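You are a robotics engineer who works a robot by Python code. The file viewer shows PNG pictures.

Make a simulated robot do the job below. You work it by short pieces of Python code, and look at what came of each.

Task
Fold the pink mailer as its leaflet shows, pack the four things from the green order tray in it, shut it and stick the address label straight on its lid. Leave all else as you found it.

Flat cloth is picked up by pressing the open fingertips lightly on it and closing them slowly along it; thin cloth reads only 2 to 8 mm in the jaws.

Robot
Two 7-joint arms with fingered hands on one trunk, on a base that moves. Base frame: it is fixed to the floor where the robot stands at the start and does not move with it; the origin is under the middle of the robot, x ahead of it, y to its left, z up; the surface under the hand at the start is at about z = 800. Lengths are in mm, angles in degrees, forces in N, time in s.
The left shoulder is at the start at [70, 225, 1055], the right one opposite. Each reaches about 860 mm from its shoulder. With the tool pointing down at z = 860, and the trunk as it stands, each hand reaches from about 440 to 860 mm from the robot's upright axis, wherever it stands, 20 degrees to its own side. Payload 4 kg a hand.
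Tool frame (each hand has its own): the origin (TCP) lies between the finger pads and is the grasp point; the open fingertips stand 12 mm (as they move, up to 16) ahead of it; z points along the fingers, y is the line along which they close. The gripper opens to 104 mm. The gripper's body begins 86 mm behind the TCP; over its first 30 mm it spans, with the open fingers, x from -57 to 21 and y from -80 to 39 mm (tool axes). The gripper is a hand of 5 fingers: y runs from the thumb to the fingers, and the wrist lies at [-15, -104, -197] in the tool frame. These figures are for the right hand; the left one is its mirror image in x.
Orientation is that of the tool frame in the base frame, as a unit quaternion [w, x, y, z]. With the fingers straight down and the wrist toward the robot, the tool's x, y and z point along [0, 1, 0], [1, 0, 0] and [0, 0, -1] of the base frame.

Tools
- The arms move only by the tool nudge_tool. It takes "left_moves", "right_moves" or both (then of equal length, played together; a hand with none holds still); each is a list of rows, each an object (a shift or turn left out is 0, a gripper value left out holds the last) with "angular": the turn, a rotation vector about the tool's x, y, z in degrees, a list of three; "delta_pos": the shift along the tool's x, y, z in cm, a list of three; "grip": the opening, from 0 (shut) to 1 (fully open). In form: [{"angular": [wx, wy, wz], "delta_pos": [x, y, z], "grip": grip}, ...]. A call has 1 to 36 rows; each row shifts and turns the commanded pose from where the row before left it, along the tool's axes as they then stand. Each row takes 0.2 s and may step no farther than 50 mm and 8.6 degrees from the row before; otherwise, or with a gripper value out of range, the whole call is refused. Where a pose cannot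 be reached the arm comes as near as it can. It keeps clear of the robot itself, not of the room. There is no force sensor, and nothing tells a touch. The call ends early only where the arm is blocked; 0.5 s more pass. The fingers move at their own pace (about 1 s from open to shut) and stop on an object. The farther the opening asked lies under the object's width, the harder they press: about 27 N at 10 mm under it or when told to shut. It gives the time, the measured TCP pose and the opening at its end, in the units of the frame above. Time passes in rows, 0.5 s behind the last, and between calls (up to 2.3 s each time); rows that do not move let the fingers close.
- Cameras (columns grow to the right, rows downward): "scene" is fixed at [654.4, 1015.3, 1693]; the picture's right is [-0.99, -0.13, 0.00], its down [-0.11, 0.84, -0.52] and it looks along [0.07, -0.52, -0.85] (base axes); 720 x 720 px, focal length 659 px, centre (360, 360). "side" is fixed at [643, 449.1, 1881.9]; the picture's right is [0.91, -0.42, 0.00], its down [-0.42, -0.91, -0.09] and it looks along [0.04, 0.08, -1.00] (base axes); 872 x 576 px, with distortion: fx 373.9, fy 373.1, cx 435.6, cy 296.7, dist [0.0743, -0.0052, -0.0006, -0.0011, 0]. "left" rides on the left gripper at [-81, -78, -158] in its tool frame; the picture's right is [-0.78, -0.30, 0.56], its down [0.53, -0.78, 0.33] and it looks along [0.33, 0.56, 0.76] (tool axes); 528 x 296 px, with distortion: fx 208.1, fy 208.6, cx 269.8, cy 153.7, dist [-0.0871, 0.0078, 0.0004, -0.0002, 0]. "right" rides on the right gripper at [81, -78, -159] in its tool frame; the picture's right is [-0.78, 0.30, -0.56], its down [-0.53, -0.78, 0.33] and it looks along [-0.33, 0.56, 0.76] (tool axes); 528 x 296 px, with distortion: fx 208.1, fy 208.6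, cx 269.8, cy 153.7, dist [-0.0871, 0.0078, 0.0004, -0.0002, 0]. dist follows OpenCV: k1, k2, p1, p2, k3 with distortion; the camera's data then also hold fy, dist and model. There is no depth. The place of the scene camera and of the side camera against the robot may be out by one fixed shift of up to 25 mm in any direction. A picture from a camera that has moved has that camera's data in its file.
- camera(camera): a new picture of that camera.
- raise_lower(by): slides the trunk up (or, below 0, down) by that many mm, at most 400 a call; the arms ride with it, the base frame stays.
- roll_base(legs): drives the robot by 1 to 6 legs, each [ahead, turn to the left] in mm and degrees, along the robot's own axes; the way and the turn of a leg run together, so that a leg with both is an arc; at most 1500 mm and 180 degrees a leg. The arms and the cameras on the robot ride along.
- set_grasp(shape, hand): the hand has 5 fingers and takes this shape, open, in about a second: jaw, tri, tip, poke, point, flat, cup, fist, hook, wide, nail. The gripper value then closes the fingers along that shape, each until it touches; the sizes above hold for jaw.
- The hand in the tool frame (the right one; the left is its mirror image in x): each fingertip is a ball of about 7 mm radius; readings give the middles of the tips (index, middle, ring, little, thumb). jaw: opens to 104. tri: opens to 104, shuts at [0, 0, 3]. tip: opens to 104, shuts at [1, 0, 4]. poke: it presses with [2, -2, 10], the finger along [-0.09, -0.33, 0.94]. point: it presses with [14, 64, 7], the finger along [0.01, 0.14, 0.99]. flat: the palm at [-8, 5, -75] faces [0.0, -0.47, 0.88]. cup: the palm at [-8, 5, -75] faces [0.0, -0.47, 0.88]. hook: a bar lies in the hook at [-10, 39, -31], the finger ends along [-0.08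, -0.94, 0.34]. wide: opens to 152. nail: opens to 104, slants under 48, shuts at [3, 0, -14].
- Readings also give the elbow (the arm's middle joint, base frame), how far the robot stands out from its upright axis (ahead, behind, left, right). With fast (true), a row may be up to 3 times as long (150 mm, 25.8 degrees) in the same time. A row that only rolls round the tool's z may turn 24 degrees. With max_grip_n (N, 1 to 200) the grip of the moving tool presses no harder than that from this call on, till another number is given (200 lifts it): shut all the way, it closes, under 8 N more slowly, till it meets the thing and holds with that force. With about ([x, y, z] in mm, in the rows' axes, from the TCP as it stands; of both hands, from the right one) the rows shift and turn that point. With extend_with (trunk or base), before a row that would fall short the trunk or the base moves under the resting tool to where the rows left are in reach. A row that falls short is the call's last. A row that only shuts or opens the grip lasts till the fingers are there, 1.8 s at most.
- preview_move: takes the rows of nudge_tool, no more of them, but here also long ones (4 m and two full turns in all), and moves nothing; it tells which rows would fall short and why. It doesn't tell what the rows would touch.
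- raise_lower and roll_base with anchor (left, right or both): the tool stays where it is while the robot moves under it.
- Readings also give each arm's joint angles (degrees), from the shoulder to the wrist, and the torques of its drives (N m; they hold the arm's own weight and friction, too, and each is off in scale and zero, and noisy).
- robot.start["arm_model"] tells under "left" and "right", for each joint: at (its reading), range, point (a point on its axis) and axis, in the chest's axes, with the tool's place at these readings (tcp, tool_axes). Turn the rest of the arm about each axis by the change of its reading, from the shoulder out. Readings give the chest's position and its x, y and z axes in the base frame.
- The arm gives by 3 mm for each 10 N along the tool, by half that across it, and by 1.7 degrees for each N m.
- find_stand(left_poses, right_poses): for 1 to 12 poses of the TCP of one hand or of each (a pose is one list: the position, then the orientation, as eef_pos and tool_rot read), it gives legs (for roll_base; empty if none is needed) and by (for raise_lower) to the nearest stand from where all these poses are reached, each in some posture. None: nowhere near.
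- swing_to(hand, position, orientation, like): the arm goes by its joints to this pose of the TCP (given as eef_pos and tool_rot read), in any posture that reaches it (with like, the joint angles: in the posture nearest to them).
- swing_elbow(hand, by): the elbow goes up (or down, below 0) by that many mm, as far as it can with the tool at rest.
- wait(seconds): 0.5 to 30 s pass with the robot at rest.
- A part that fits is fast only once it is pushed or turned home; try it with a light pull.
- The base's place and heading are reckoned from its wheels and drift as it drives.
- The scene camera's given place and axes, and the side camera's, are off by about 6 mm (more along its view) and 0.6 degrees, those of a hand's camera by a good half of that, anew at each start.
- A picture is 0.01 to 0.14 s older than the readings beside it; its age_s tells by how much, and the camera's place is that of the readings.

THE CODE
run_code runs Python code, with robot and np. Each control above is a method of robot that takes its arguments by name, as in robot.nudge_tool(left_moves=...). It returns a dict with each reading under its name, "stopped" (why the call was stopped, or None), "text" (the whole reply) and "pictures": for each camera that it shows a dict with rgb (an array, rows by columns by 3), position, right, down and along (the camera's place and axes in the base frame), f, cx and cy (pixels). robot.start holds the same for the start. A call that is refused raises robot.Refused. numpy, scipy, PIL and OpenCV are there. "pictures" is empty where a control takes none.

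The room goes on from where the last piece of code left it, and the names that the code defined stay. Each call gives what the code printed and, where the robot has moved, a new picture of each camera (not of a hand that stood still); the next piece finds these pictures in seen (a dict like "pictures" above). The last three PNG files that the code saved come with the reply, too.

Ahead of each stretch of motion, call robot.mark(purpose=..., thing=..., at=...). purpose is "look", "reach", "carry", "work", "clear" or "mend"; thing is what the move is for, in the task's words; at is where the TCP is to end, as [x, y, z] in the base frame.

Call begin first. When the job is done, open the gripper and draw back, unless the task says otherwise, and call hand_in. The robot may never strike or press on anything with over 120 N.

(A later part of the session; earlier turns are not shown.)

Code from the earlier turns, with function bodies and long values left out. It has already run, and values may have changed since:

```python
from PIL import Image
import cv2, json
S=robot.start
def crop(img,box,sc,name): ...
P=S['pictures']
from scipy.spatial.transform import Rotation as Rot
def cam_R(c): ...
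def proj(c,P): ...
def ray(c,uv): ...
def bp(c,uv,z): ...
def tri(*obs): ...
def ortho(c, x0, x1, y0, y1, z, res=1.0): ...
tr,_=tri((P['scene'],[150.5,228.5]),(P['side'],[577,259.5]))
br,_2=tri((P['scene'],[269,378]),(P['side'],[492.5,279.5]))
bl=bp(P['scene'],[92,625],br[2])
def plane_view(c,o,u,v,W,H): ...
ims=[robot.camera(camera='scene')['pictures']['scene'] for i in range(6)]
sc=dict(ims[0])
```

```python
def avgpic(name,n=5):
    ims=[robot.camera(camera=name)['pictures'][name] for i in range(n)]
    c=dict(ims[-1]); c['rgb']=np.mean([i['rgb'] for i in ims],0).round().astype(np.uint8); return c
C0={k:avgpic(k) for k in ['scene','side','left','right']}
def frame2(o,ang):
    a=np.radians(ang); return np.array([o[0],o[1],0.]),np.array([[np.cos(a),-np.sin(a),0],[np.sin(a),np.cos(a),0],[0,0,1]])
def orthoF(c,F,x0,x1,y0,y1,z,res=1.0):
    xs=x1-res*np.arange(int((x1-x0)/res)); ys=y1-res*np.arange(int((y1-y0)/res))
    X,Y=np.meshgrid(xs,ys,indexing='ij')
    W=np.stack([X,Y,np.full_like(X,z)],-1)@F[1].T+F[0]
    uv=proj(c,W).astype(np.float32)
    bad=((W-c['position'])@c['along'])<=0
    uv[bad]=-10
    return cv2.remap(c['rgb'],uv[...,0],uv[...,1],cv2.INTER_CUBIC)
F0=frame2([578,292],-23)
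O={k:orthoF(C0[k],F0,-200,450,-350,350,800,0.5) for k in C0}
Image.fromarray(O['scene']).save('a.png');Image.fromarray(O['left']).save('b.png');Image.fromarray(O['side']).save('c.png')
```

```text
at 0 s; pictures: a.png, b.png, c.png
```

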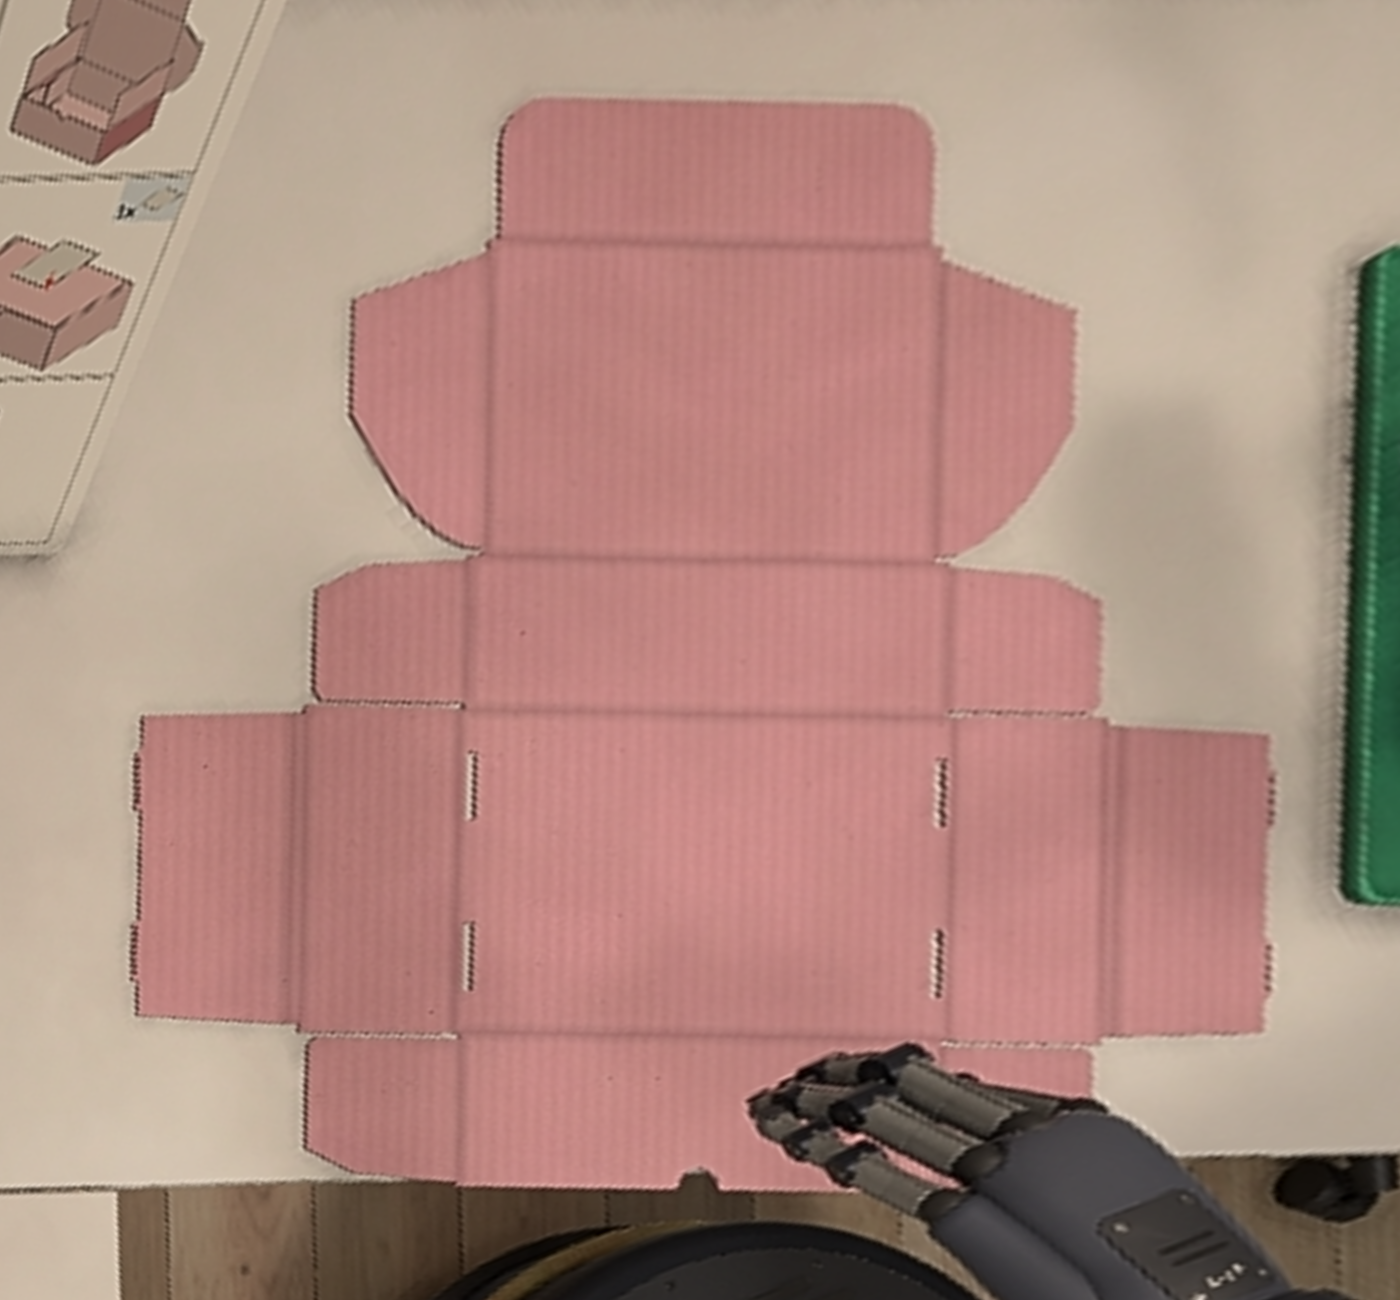

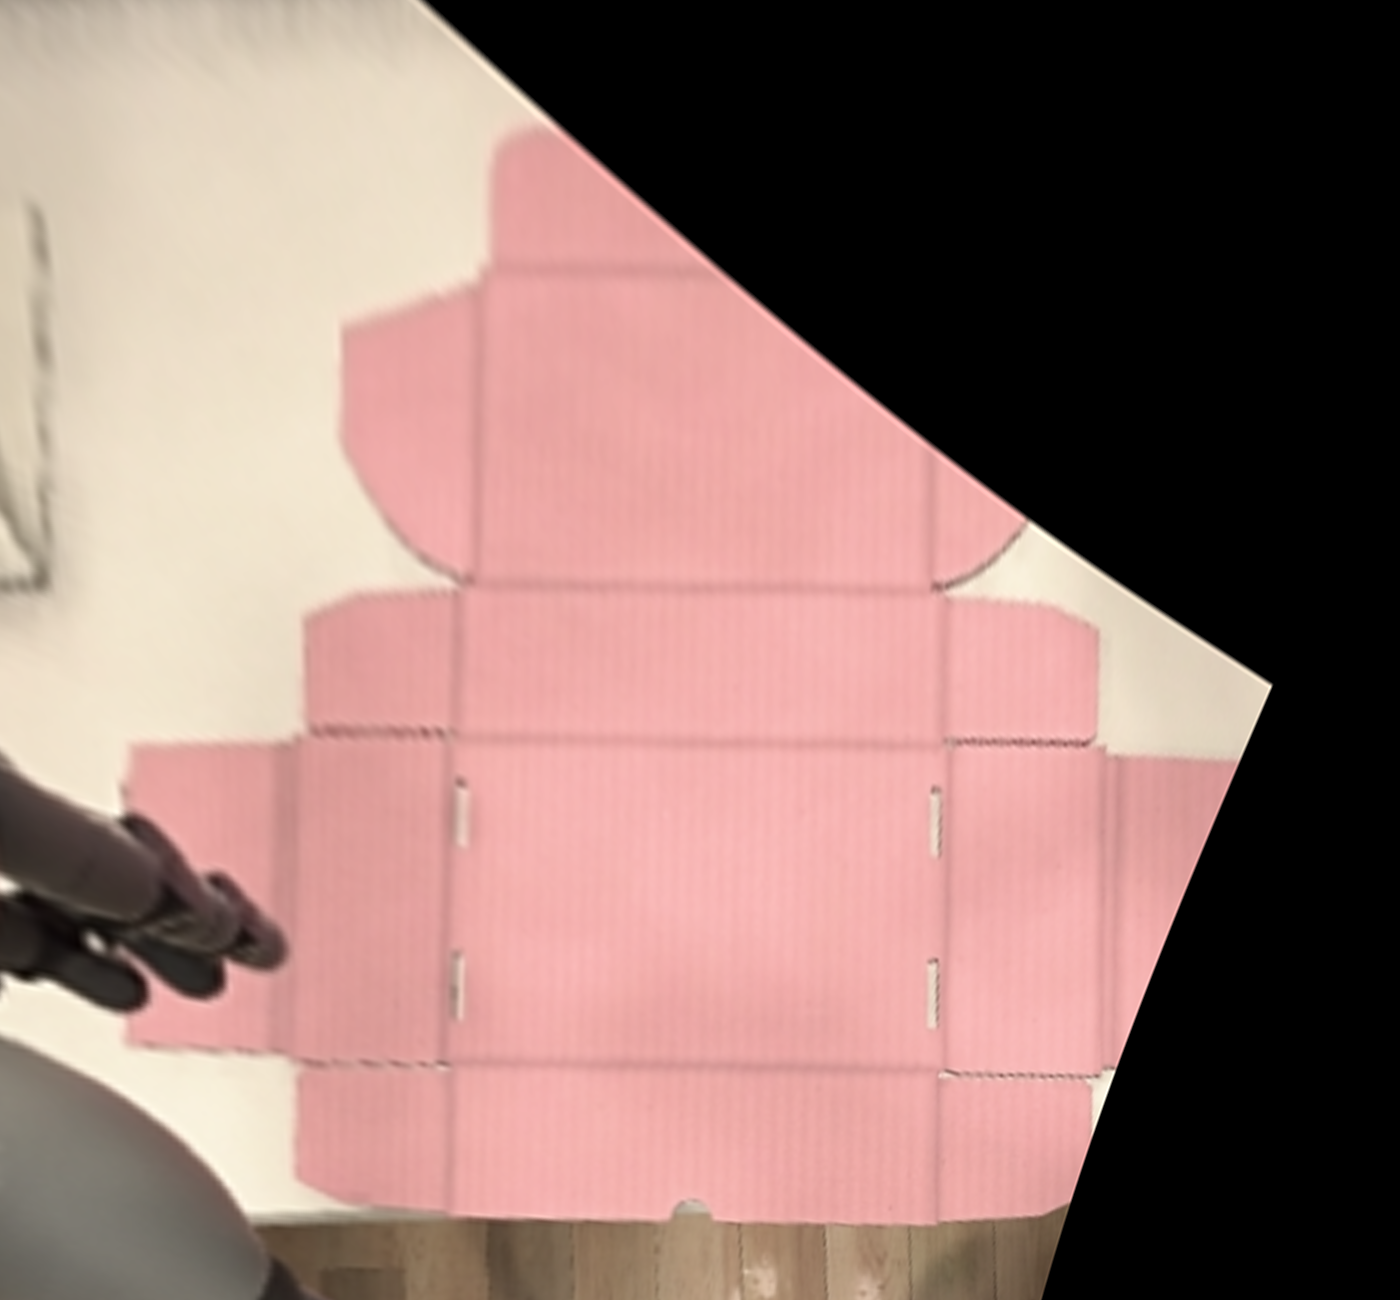

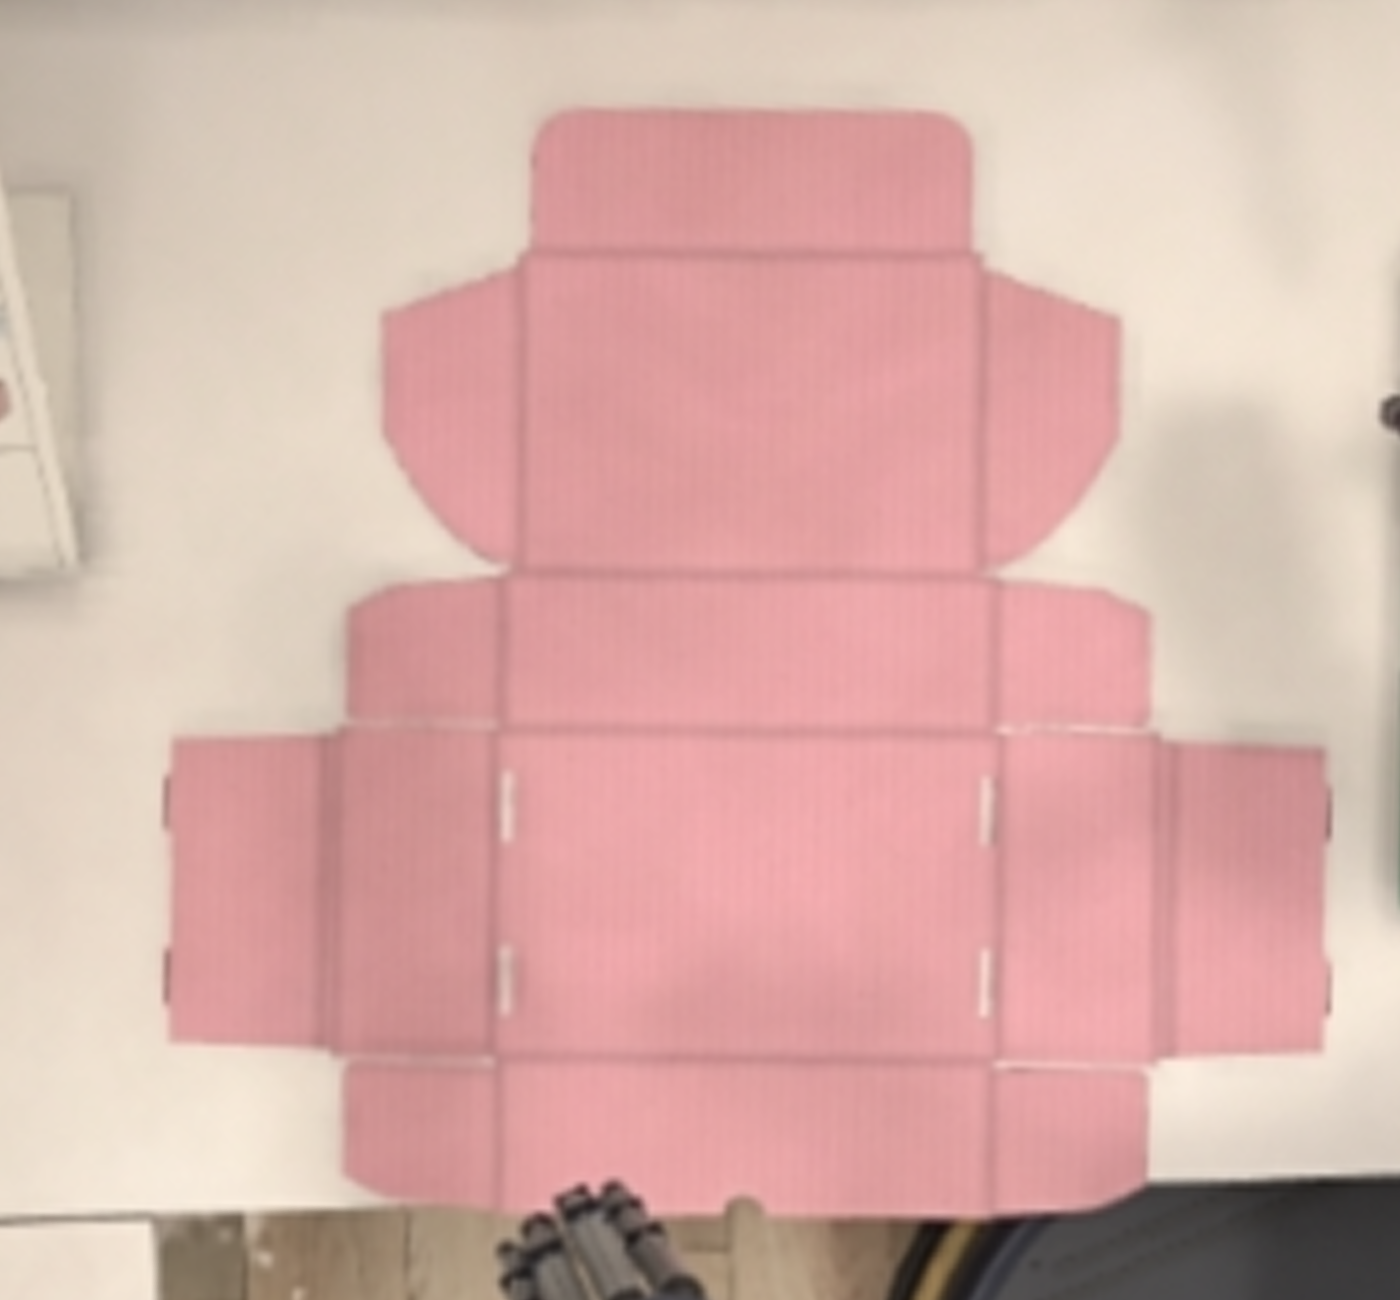

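```python
F1=frame2([0,0],-23.8)
def grid(im,x0,x1,y0,y1,res,step=100):
    im=im.copy()
    for x in np.arange(np.ceil(x0/step)*step,x1,step):
        r=int(round((x1-x)/res)); im[r:r+1,::4]=(0,0,255); cv2.putText(im,str(int(x)),(2,r-2),0,0.4,(0,0,255),1)
    for y in np.arange(np.ceil(y0/step)*step,y1,step):
        c=int(round((y1-y)/res)); im[::4,c:c+1]=(0,0,255); cv2.putText(im,str(int(y)),(c+2,12),0,0.4,(0,0,255),1)
    return im
Image.fromarray(grid(orthoF(C0['side'],F1,-1600,900,-700,1500,0,2),-1600,900,-700,1500,2,200)).save('a.png')
Image.fromarray(grid(orthoF(C0['side'],F1,-800,1000,-100,1500,800,1.4),-800,1000,-100,1500,1.4,100)).save('b.png')
Image.fromarray(grid(orthoF(C0['scene'],F1,-400,1000,-300,1400,800,1.2),-400,1000,-300,1400,1.2,100)).save('c.png')
```

```text
at 0 s; pictures: a.png, b.png, c.png
```

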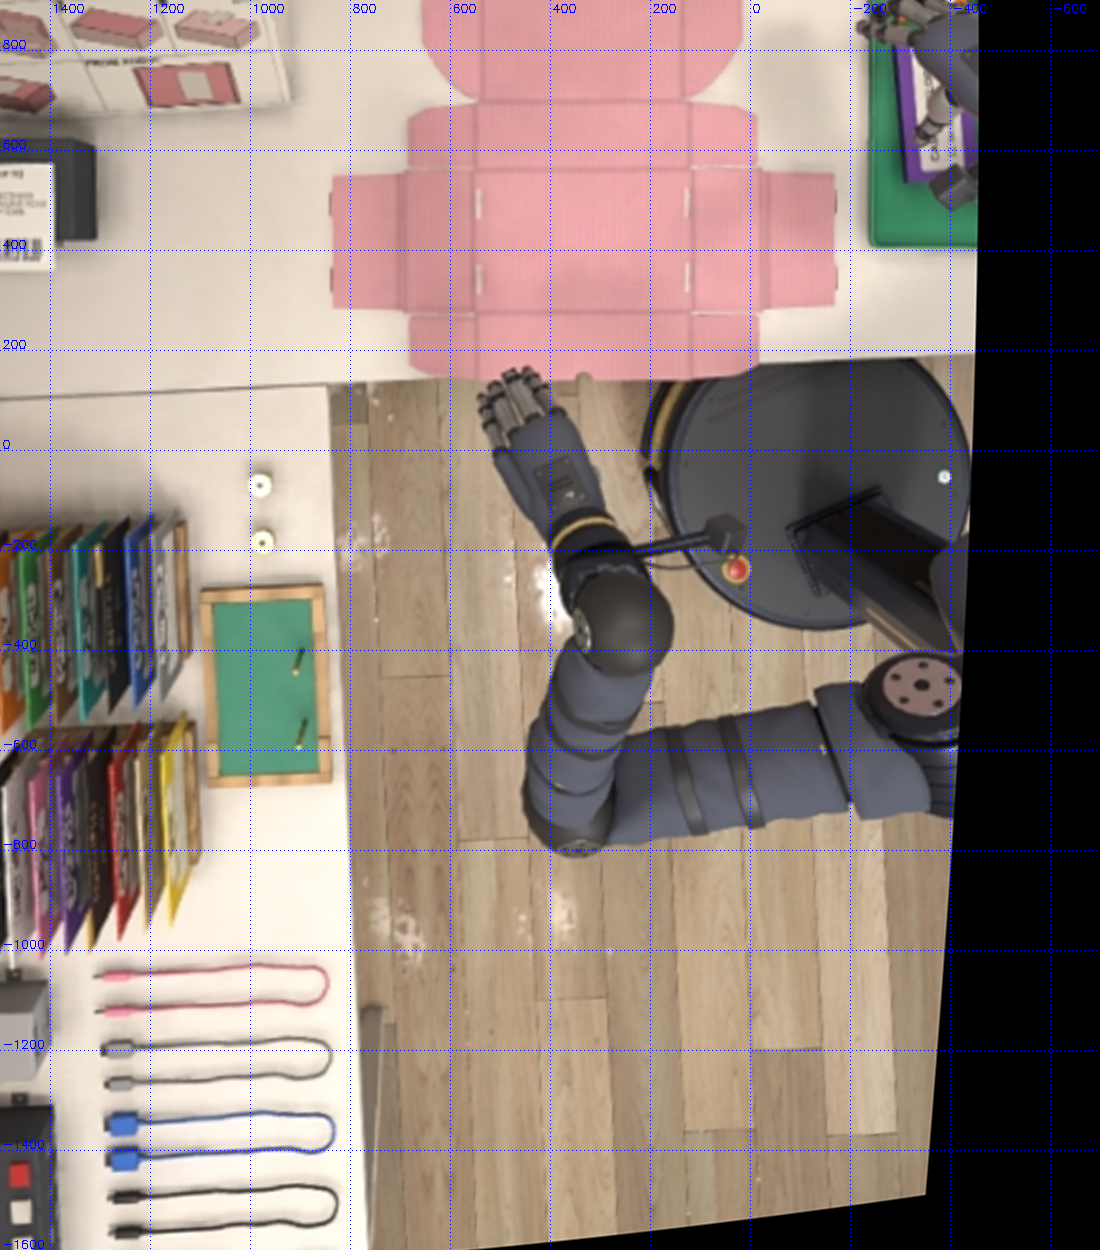

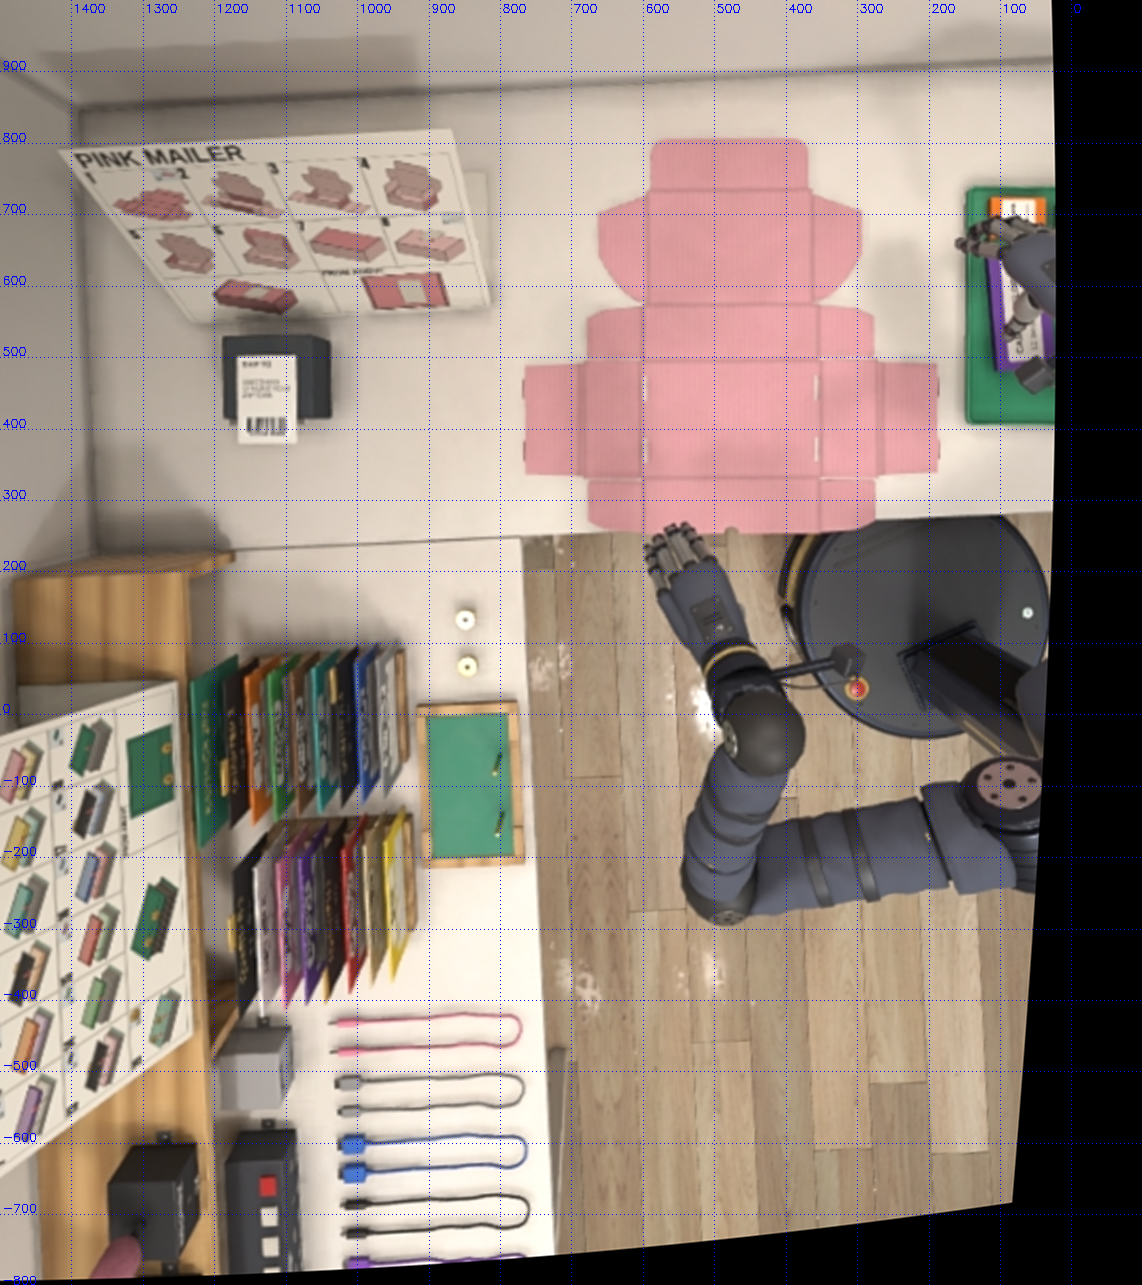

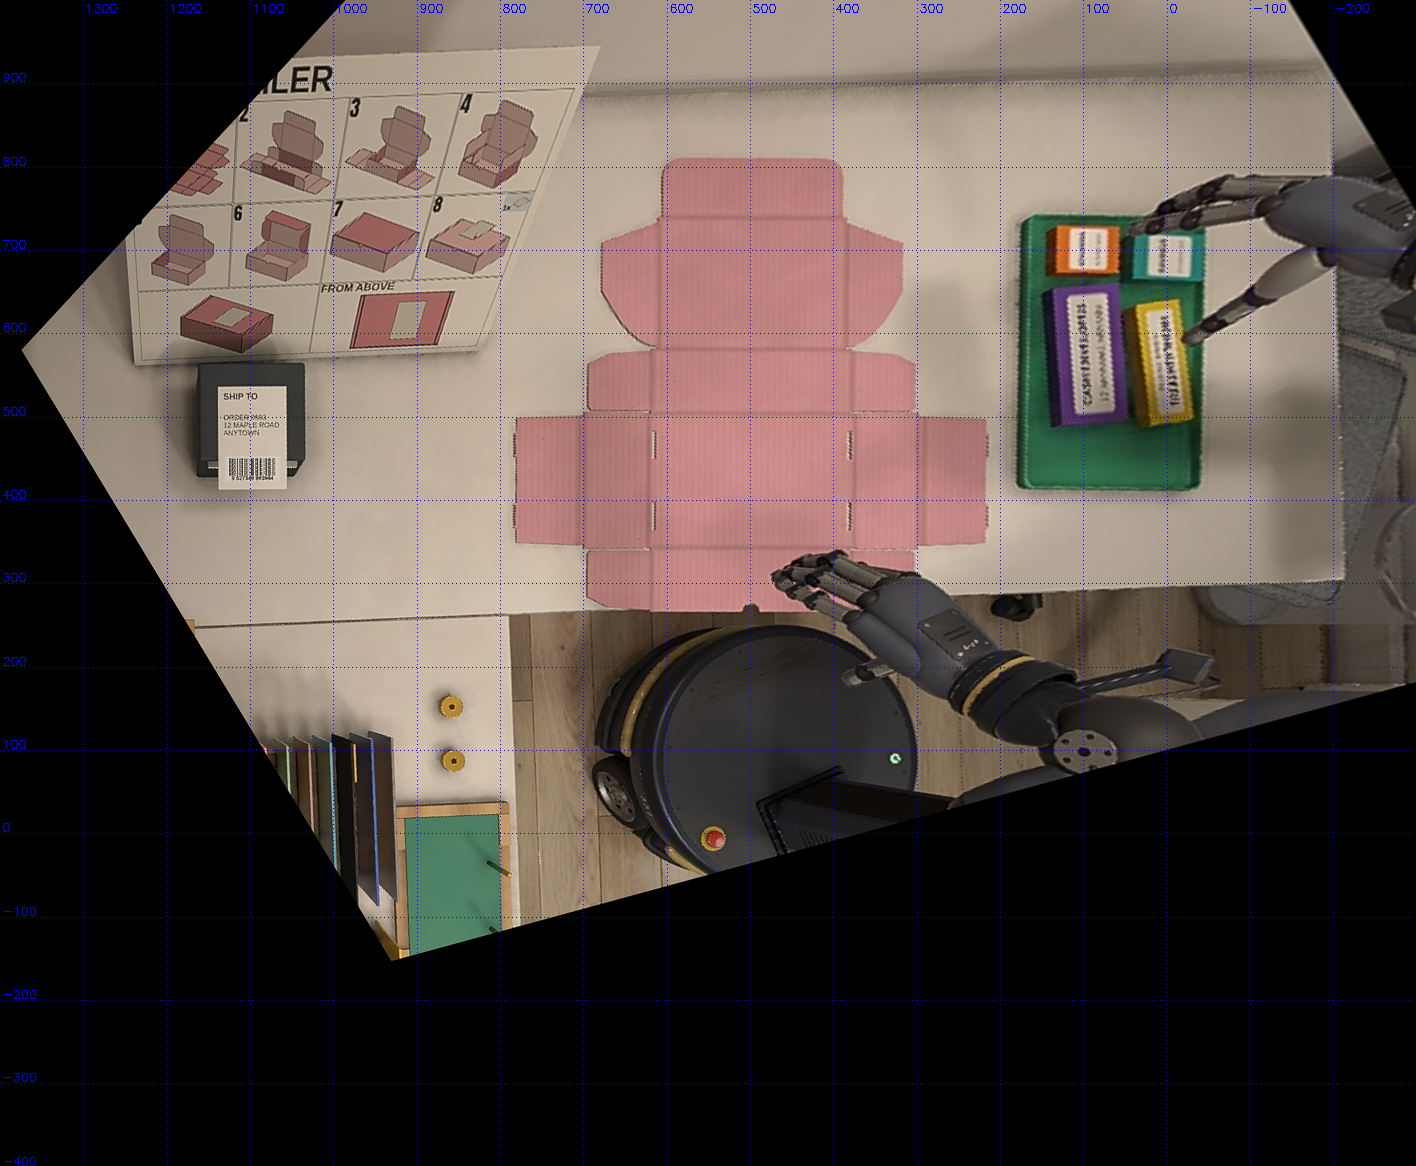

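```python
from scipy.optimize import least_squares
from scipy.ndimage import map_coordinates, gaussian_filter1d
def corr_cam(c,p):
    # p: shift (3) in camera axes, rotation (3, deg) in camera axes
    R=cam_R(c); U,_,Vt=np.linalg.svd(R); R=U@Vt
    R2=Rot.from_rotvec(np.radians(p[3:6])).as_matrix().T@R
    d=dict(c); d['position']=c['position']+p[:3]@R; d['right'],d['down'],d['along']=R2; return d
DIM=dict(xf=-158,xc=80.5,xl=158,xt=314,xe=385,ys=123,y1=200,y2=207,yi=284,ye=120.5,yee=197,yl=113,yd=181,yt=108)
def lines(D):
    L=[] # (axis,value,range,type,outsign)
    L+=[('x',D['xf'],(-110,-20),'e',-1),('x',D['xf'],(20,110),'e',-1),('x',-D['xc'],(-105,105),'c',0),('x',D['xc'],(-105,105),'c',0),('x',D['xl'],(-100,100),'c',0),('x',D['xt'],(-95,95),'c',0),('x',D['xe'],(-80,80),'e',1)]
    for s in (1,-1):
        L+=[('y',s*D['ys'],(-20,20),'c',0),('y',s*D['yi'],(-20,20),'e',s),('y',s*D['ye'],(92,148),'c',0),('y',s*D['ye'],(-148,-92),'c',0),
            ('y',s*D['yee'],(95,130),'e',s),('y',s*D['yee'],(-130,-95),'e',s),('y',s*D['yl'],(175,295),'c',0),('y',s*D['yd'],(238,278),'e',s),('y',s*D['yt'],(322,360),'e',s)]
    return L
def B2W(pose,pts):
    F=frame2(pose[:2],pose[2]); return np.asarray(pts,float)@F[1].T+F[0]+[0,0,pose[3]]
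def measure(c,pose,D,w=5):
    img=c['rgb'].astype(float); lum=img.mean(-1); pink=(img[...,0]-img[...,1])/(img.sum(-1)/3+5)
    out=[]
    for i,(ax,v,(a,b),ty,sg) in enumerate(lines(D)):
        n=max(1,int((b-a)/30))
        for k in range(n):
            ts=np.linspace(a+(b-a)*k/n,a+(b-a)*(k+1)/n,15); ds=np.arange(-w-3,w+3.01,0.25)
            T,Dd=np.meshgrid(ts,ds+v)
            pts=np.stack([Dd,T,0*T],-1) if ax=='x' else np.stack([T,Dd,0*T],-1)
            W=B2W(pose,pts); uv=proj(c,W)
            if uv.min()<3 or uv[...,0].max()>img.shape[1]-4 or uv[...,1].max()>img.shape[0]-4 or ((W-c['position'])@c['along']).min()<50: continue
            l=map_coordinates(lum,[uv[...,1],uv[...,0]],order=3,prefilter=False); pk=map_coordinates(pink,[uv[...,1],uv[...,0]],order=1)
            if ty=='c':
                if pk.min()<0.15: continue
                pr=l.mean(1); pr=pr-np.linspace(pr[:4].mean(),pr[-4:].mean(),len(pr))
                if pr.min()>-2: continue
                ww=np.clip(-pr+0.4*pr.min(),0,None); d=(ww*ds).sum()/ww.sum()
            else:
                pr=pk.mean(1)
                ins,outs=(pr[:4].mean(),pr[-4:].mean()) if sg>0 else (pr[-4:].mean(),pr[:4].mean())
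                if ins<0.2 or ins-outs<0.15 or l.mean(1)[[0,-1]].min()<100: continue
                fr=np.clip((pr-outs)/(ins-outs),0,1); d=sg*(fr.sum()*0.25-(w+3)-0.125)
            if abs(d)>w: continue
            p=[v+d,ts.mean(),0] if ax=='x' else [ts.mean(),v+d,0]
            out.append((i,proj(c,B2W(pose,p)),ty))
    return out
def px2F(F,x1,y1,res,px): return (np.array([x1-res*px[1],y1-res*px[0],0])@F[1].T+F[0])[:2]
init={'scene':list(px2F(F0,450,350,.5,(703,874)))+[-23.8,800],'left':list(px2F(F0,450,350,.5,(696,904)))+[-23.7,800],'side':list(px2F(F0,450,350,.5,(746,895)))+[-23.4,800]}
Image.fromarray(O['right']).save('a.png')
print(init)
crop(C0['left']['rgb'],(200,100,330,280),6,'b.png'); crop(C0['right']['rgb'],(220,100,350,280),6,'c.png')
def pose_of(r,h):
    q=r[h+'_tool_rot']; return np.array(r[h+'_eef_pos'],float),Rot.from_quat([q[1],q[2],q[3],q[0]]).as_matrix()
for h in ['left','right']:
    p,R=pose_of(S,h); T=np.array(S[h+'_fingertips'])@R.T+p
    print(h,((proj(C0[h],T)-[200 if h=='left' else 220,100])*6).round(0))
```

```text
{'scene': [np.float64(589.3804664021478), np.float64(285.53973804946077), -23.8, 800], 'left': [np.float64(576.9404525500737), np.float64(294.6224719638834), -23.7, 800], 'side': [np.float64(571.3144461783778), np.float64(269.8515605493707), -23.4, 800]}
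left [[371. 267.]
 [301. 317.]
 [222. 351.]
 [ 97. 377.]
 [574. 959.]]
right [[340. 254.]
 [411. 301.]
 [494. 349.]
 [620. 367.]
 [141. 960.]]
at 0 s; pictures: a.png, b.png, c.png
```

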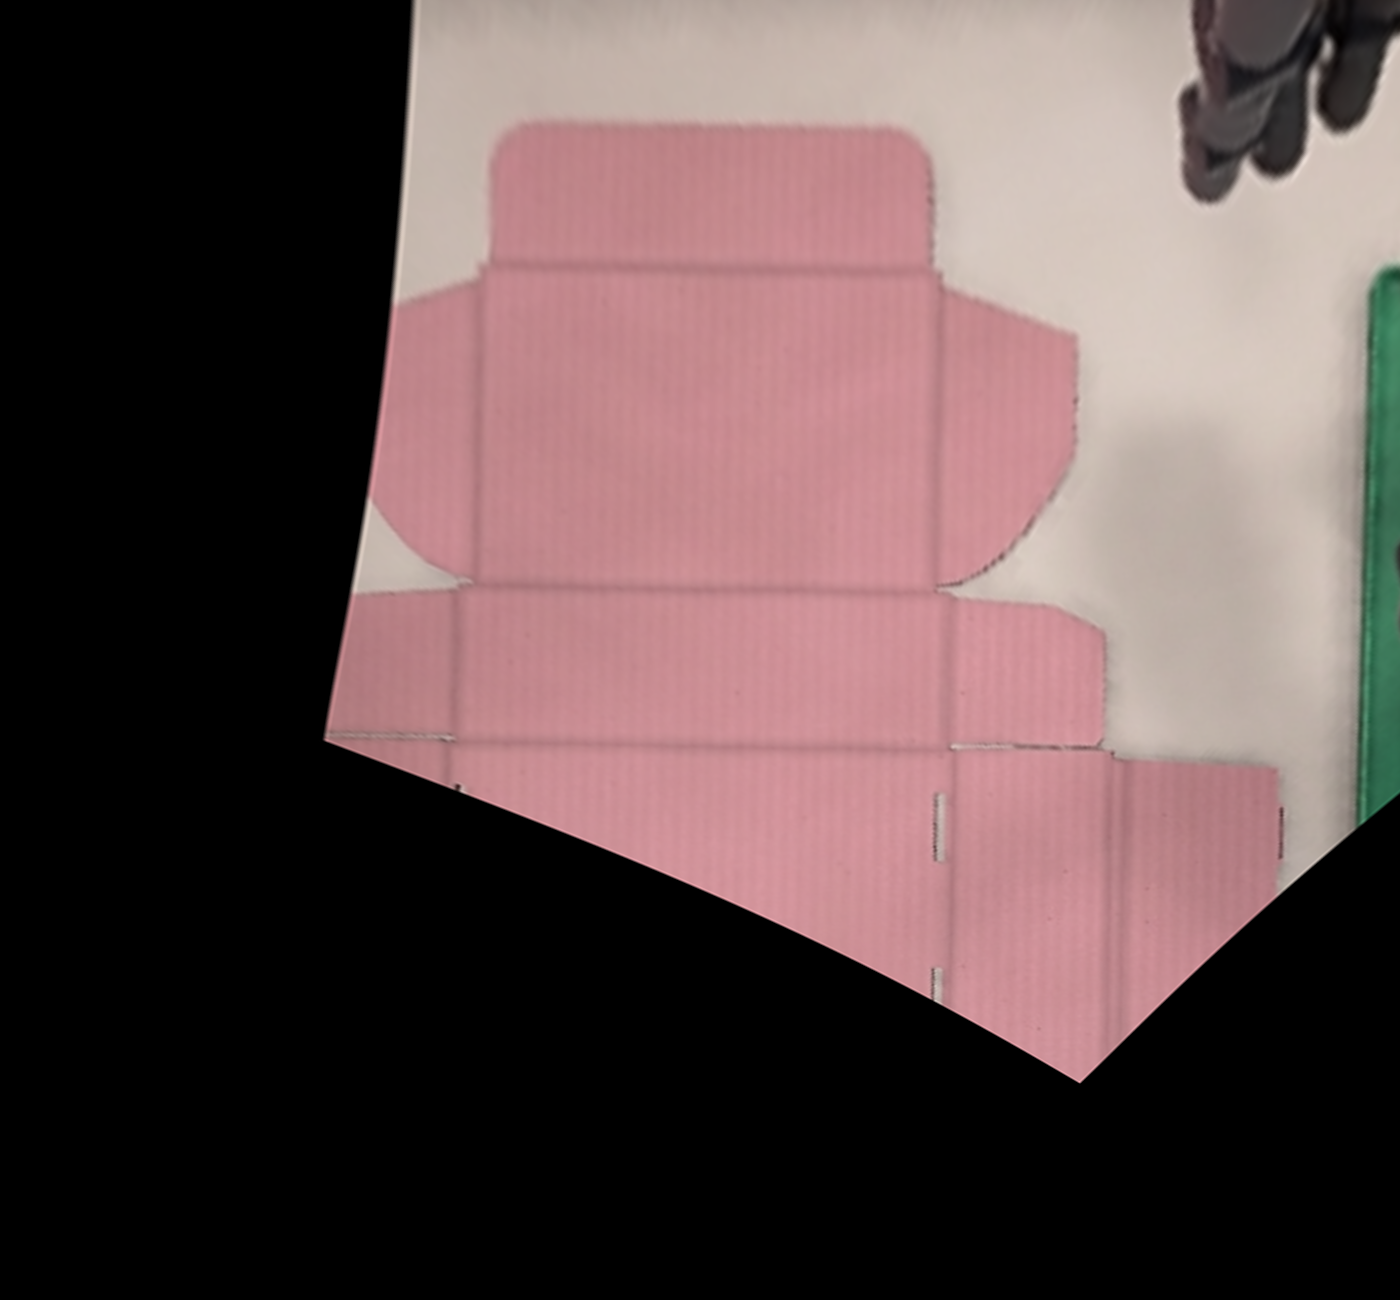

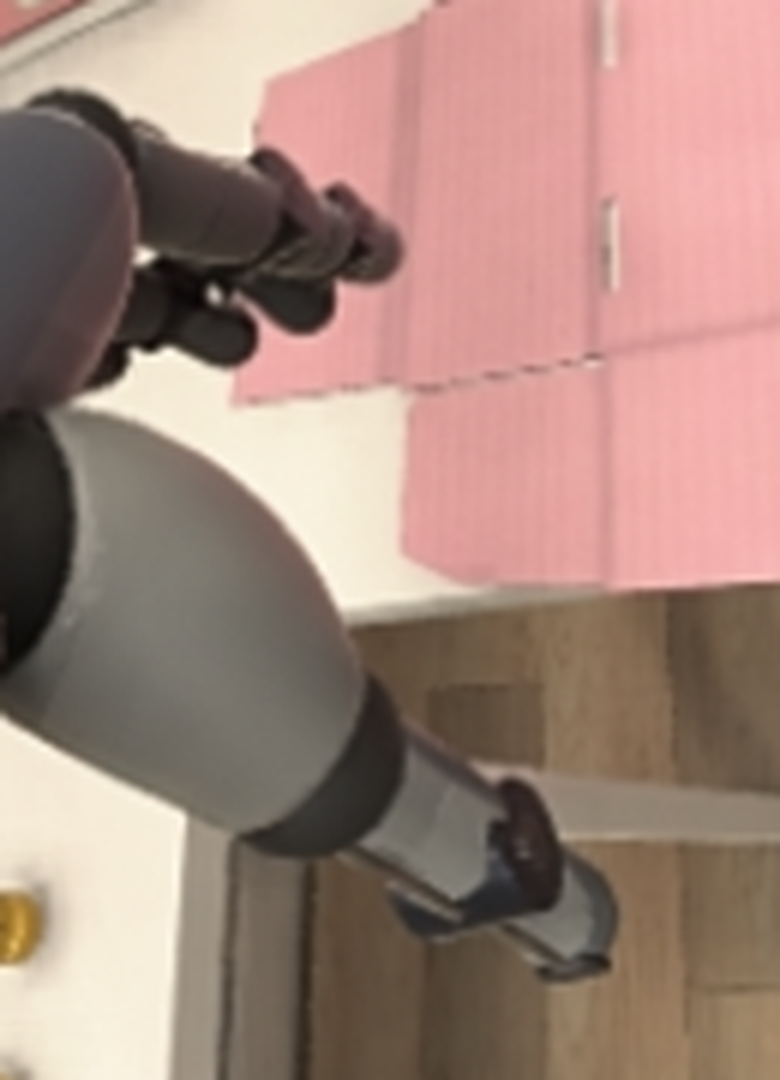

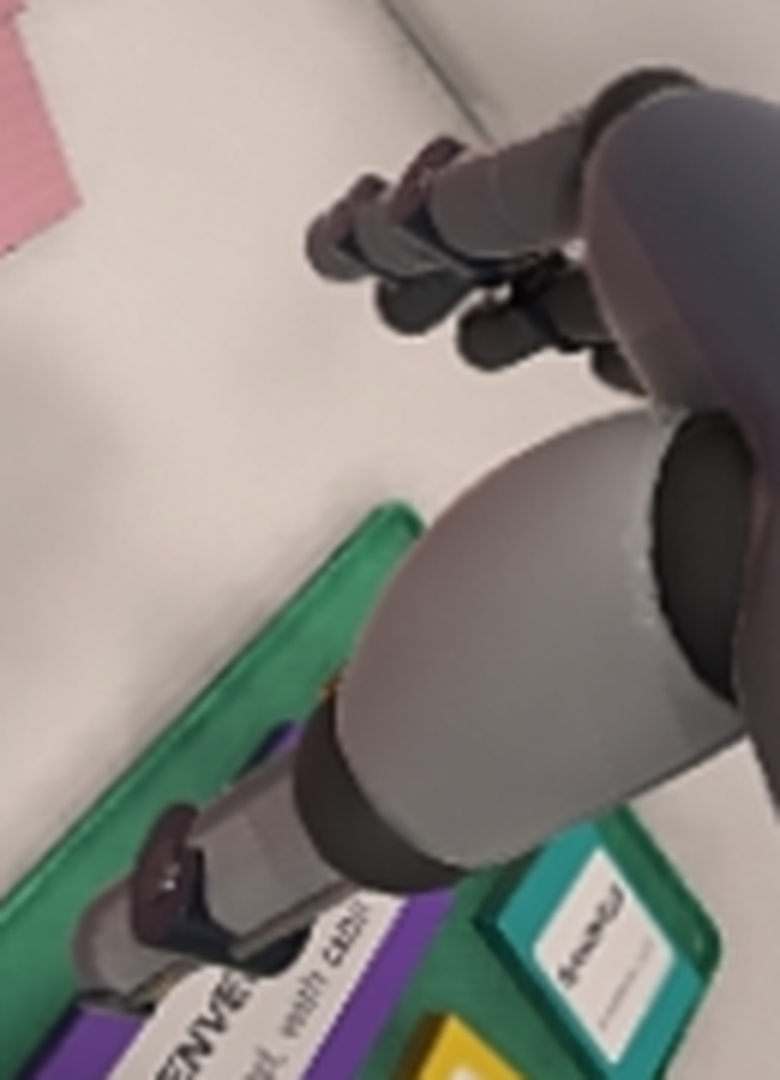

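```python
init['right']=list(px2F(F0,450,350,.5,(701,908)))+[-23.9,800]
M0={k:measure(C0[k],init[k],DIM) for k in C0}
print({k:len(v) for k,v in M0.items()})
tipobs={'left':[([-6,58.4,3],(370,250)),([11.2,58.8,4],(300,302)),([28,60,0],(224,334)),([0.2,-59.3,2],(572,922))],
        'right':[([6.1,58.6,3],(340,248)),([-11,59.3,4],(413,300)),([-28.2,59.4,0],(492,338)),([-0.6,-59.6,2],(120,948))]}
dk=list(DIM); cams=['scene','side','left','right']
def lineres(c,pose,D,M):
    L=lines(D); uv=np.array([m[1] for m in M]); W=bp(c,uv,pose[3]); F=frame2(pose[:2],pose[2]); B=(W-F[0])@F[1]
    r=np.array([B[j,0 if L[m[0]][0]=='x' else 1]-L[m[0]][1] for j,m in enumerate(M)])
    dist=np.linalg.norm(W-c['position'],axis=1)
    return r/(dist/c['f'])/np.array([0.15 if m[2]=='c' else 0.35 for m in M])
def unpack(v):
    return v[:4],dict(zip(dk,v[4:4+len(dk)])),{k:v[4+len(dk)+6*i:10+len(dk)+6*i] for i,k in enumerate(cams)}
def res(v):
    pose,D,cc=unpack(v); r=[]
    for k in cams:
        c=corr_cam(C0[k],cc[k]); r.append(lineres(c,pose,D,M0[k]))
        if k in('left','right'):
            r.append(cc[k]/[2.5,2.5,2.5,.35,.35,.35]); p,R=pose_of(S,k)
            for j,(t,o) in enumerate(tipobs[k]):
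                r.append((proj(c,p+R@np.array(t))-(np.array(o)/6-0.5+[200 if k=='left' else 220,100]))/(1.0 if j<3 else 2))
        else: r.append(cc[k]/[14,14,16,.5,.5,.5])
    return np.concatenate(r)
v0=np.r_[init['left'],[DIM[k] for k in dk],np.zeros(24)]
for it in range(2):
    sol=least_squares(res,v0,loss='soft_l1'); v0=sol.x; pose0,DIM,CC=unpack(sol.x)
    M0={k:measure(corr_cam(C0[k],CC[k]),pose0,DIM,3) for k in C0}
cov=np.linalg.inv(sol.jac.T@sol.jac)
print(pose0.round(2),np.sqrt(np.diag(cov))[:4].round(2)); print({k:round(v,1) for k,v in DIM.items()}); print({k:v.round(2) for k,v in CC.items()}); print(np.std(sol.fun),len(sol.fun))
FB=frame2(pose0[:2],pose0[2])
Image.fromarray(grid(orthoF(corr_cam(C0['right'],CC['right']),FB,-100,400,-300,150,pose0[3],0.4),-100,400,-300,150,.4,50)).save('a.png')
r=robot.preview_move(left_moves=[{'delta_pos':[0,0,5]}]); print(r['text'])
```

```text
{'scene': 52, 'side': 44, 'left': 38, 'right': 34}
Traceback (most recent call last):
  File "code7", line 29, in <module>
    cov=np.linalg.inv(sol.jac.T@sol.jac)
numpy.linalg.LinAlgError: Singular matrix
at 0 s; pictures: none, as the robot has not moved
```

```python
cov=np.linalg.pinv(sol.jac.T@sol.jac)
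print(pose0.round(2),np.sqrt(np.diag(cov))[:4].round(2)); print({k:round(float(v),1) for k,v in DIM.items()}); print({k:v.round(2) for k,v in CC.items()}); print(np.std(sol.fun),len(sol.fun))
FB=frame2(pose0[:2],pose0[2])
Image.fromarray(grid(orthoF(corr_cam(C0['right'],CC['right']),FB,-100,400,-300,150,pose0[3],0.4),-100,400,-300,150,.4,50)).save('a.png')
Image.fromarray(grid(orthoF(corr_cam(C0['left'],CC['left']),FB,-200,200,-250,320,pose0[3],0.4),-200,200,-250,320,.4,50)).save('b.png')
Image.fromarray(grid(orthoF(corr_cam(C0['scene'],CC['scene']),FB,-200,200,0,320,pose0[3],0.3),-200,200,0,320,.3,50)).save('c.png')
r=robot.preview_move(left_moves=[{'delta_pos':[0,0,5]}]); print(r['text'])
```

```text
code8:3: RuntimeWarning: invalid value encountered in sqrt
  print(pose0.round(2),np.sqrt(np.diag(cov))[:4].round(2)); print({k:round(float(v),1) for k,v in DIM.items()}); print({k:v.round(2) for k,v in CC.items()}); print(np.std(sol.fun),len(sol.fun))
[573.14 292.35 -23.94 800.28] [1.6  0.68 0.14 2.64]
{'xf': -199.9, 'xc': 81.8, 'xl': 159.9, 'xt': 319.7, 'xe': 391.8, 'ys': 126.3, 'y1': 158.4, 'y2': 189.5, 'yi': 288.0, 'ye': 122.8, 'yee': 200.6, 'yl': 114.6, 'yd': 183.8, 'yt': 110.2}
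{'scene': array([ 2.880e+00,  1.095e+01, -2.433e+01,  1.000e-02,  4.800e-01,
       -2.100e-01]), 'side': array([ -4.25, -16.53,   1.56,   0.24,  -0.08,   0.41]), 'left': array([ 0.8 ,  3.8 , -5.62,  0.15,  0.05, -0.07]), 'right': array([ 0.38,  2.2 ,  0.68,  0.17,  0.09, -0.05])}
0.6506036733752811 225
every row is in reach
left fingertips at the last pose, as now bent (base frame): [[487.0, 420.0, 932.0], [488.0, 437.0, 931.0], [489.0, 454.0, 935.0], [486.0, 469.0, 954.0], [370.0, 426.0, 933.0]]
at 0 s; pictures: scene, side, a.png, b.png, c.png
```

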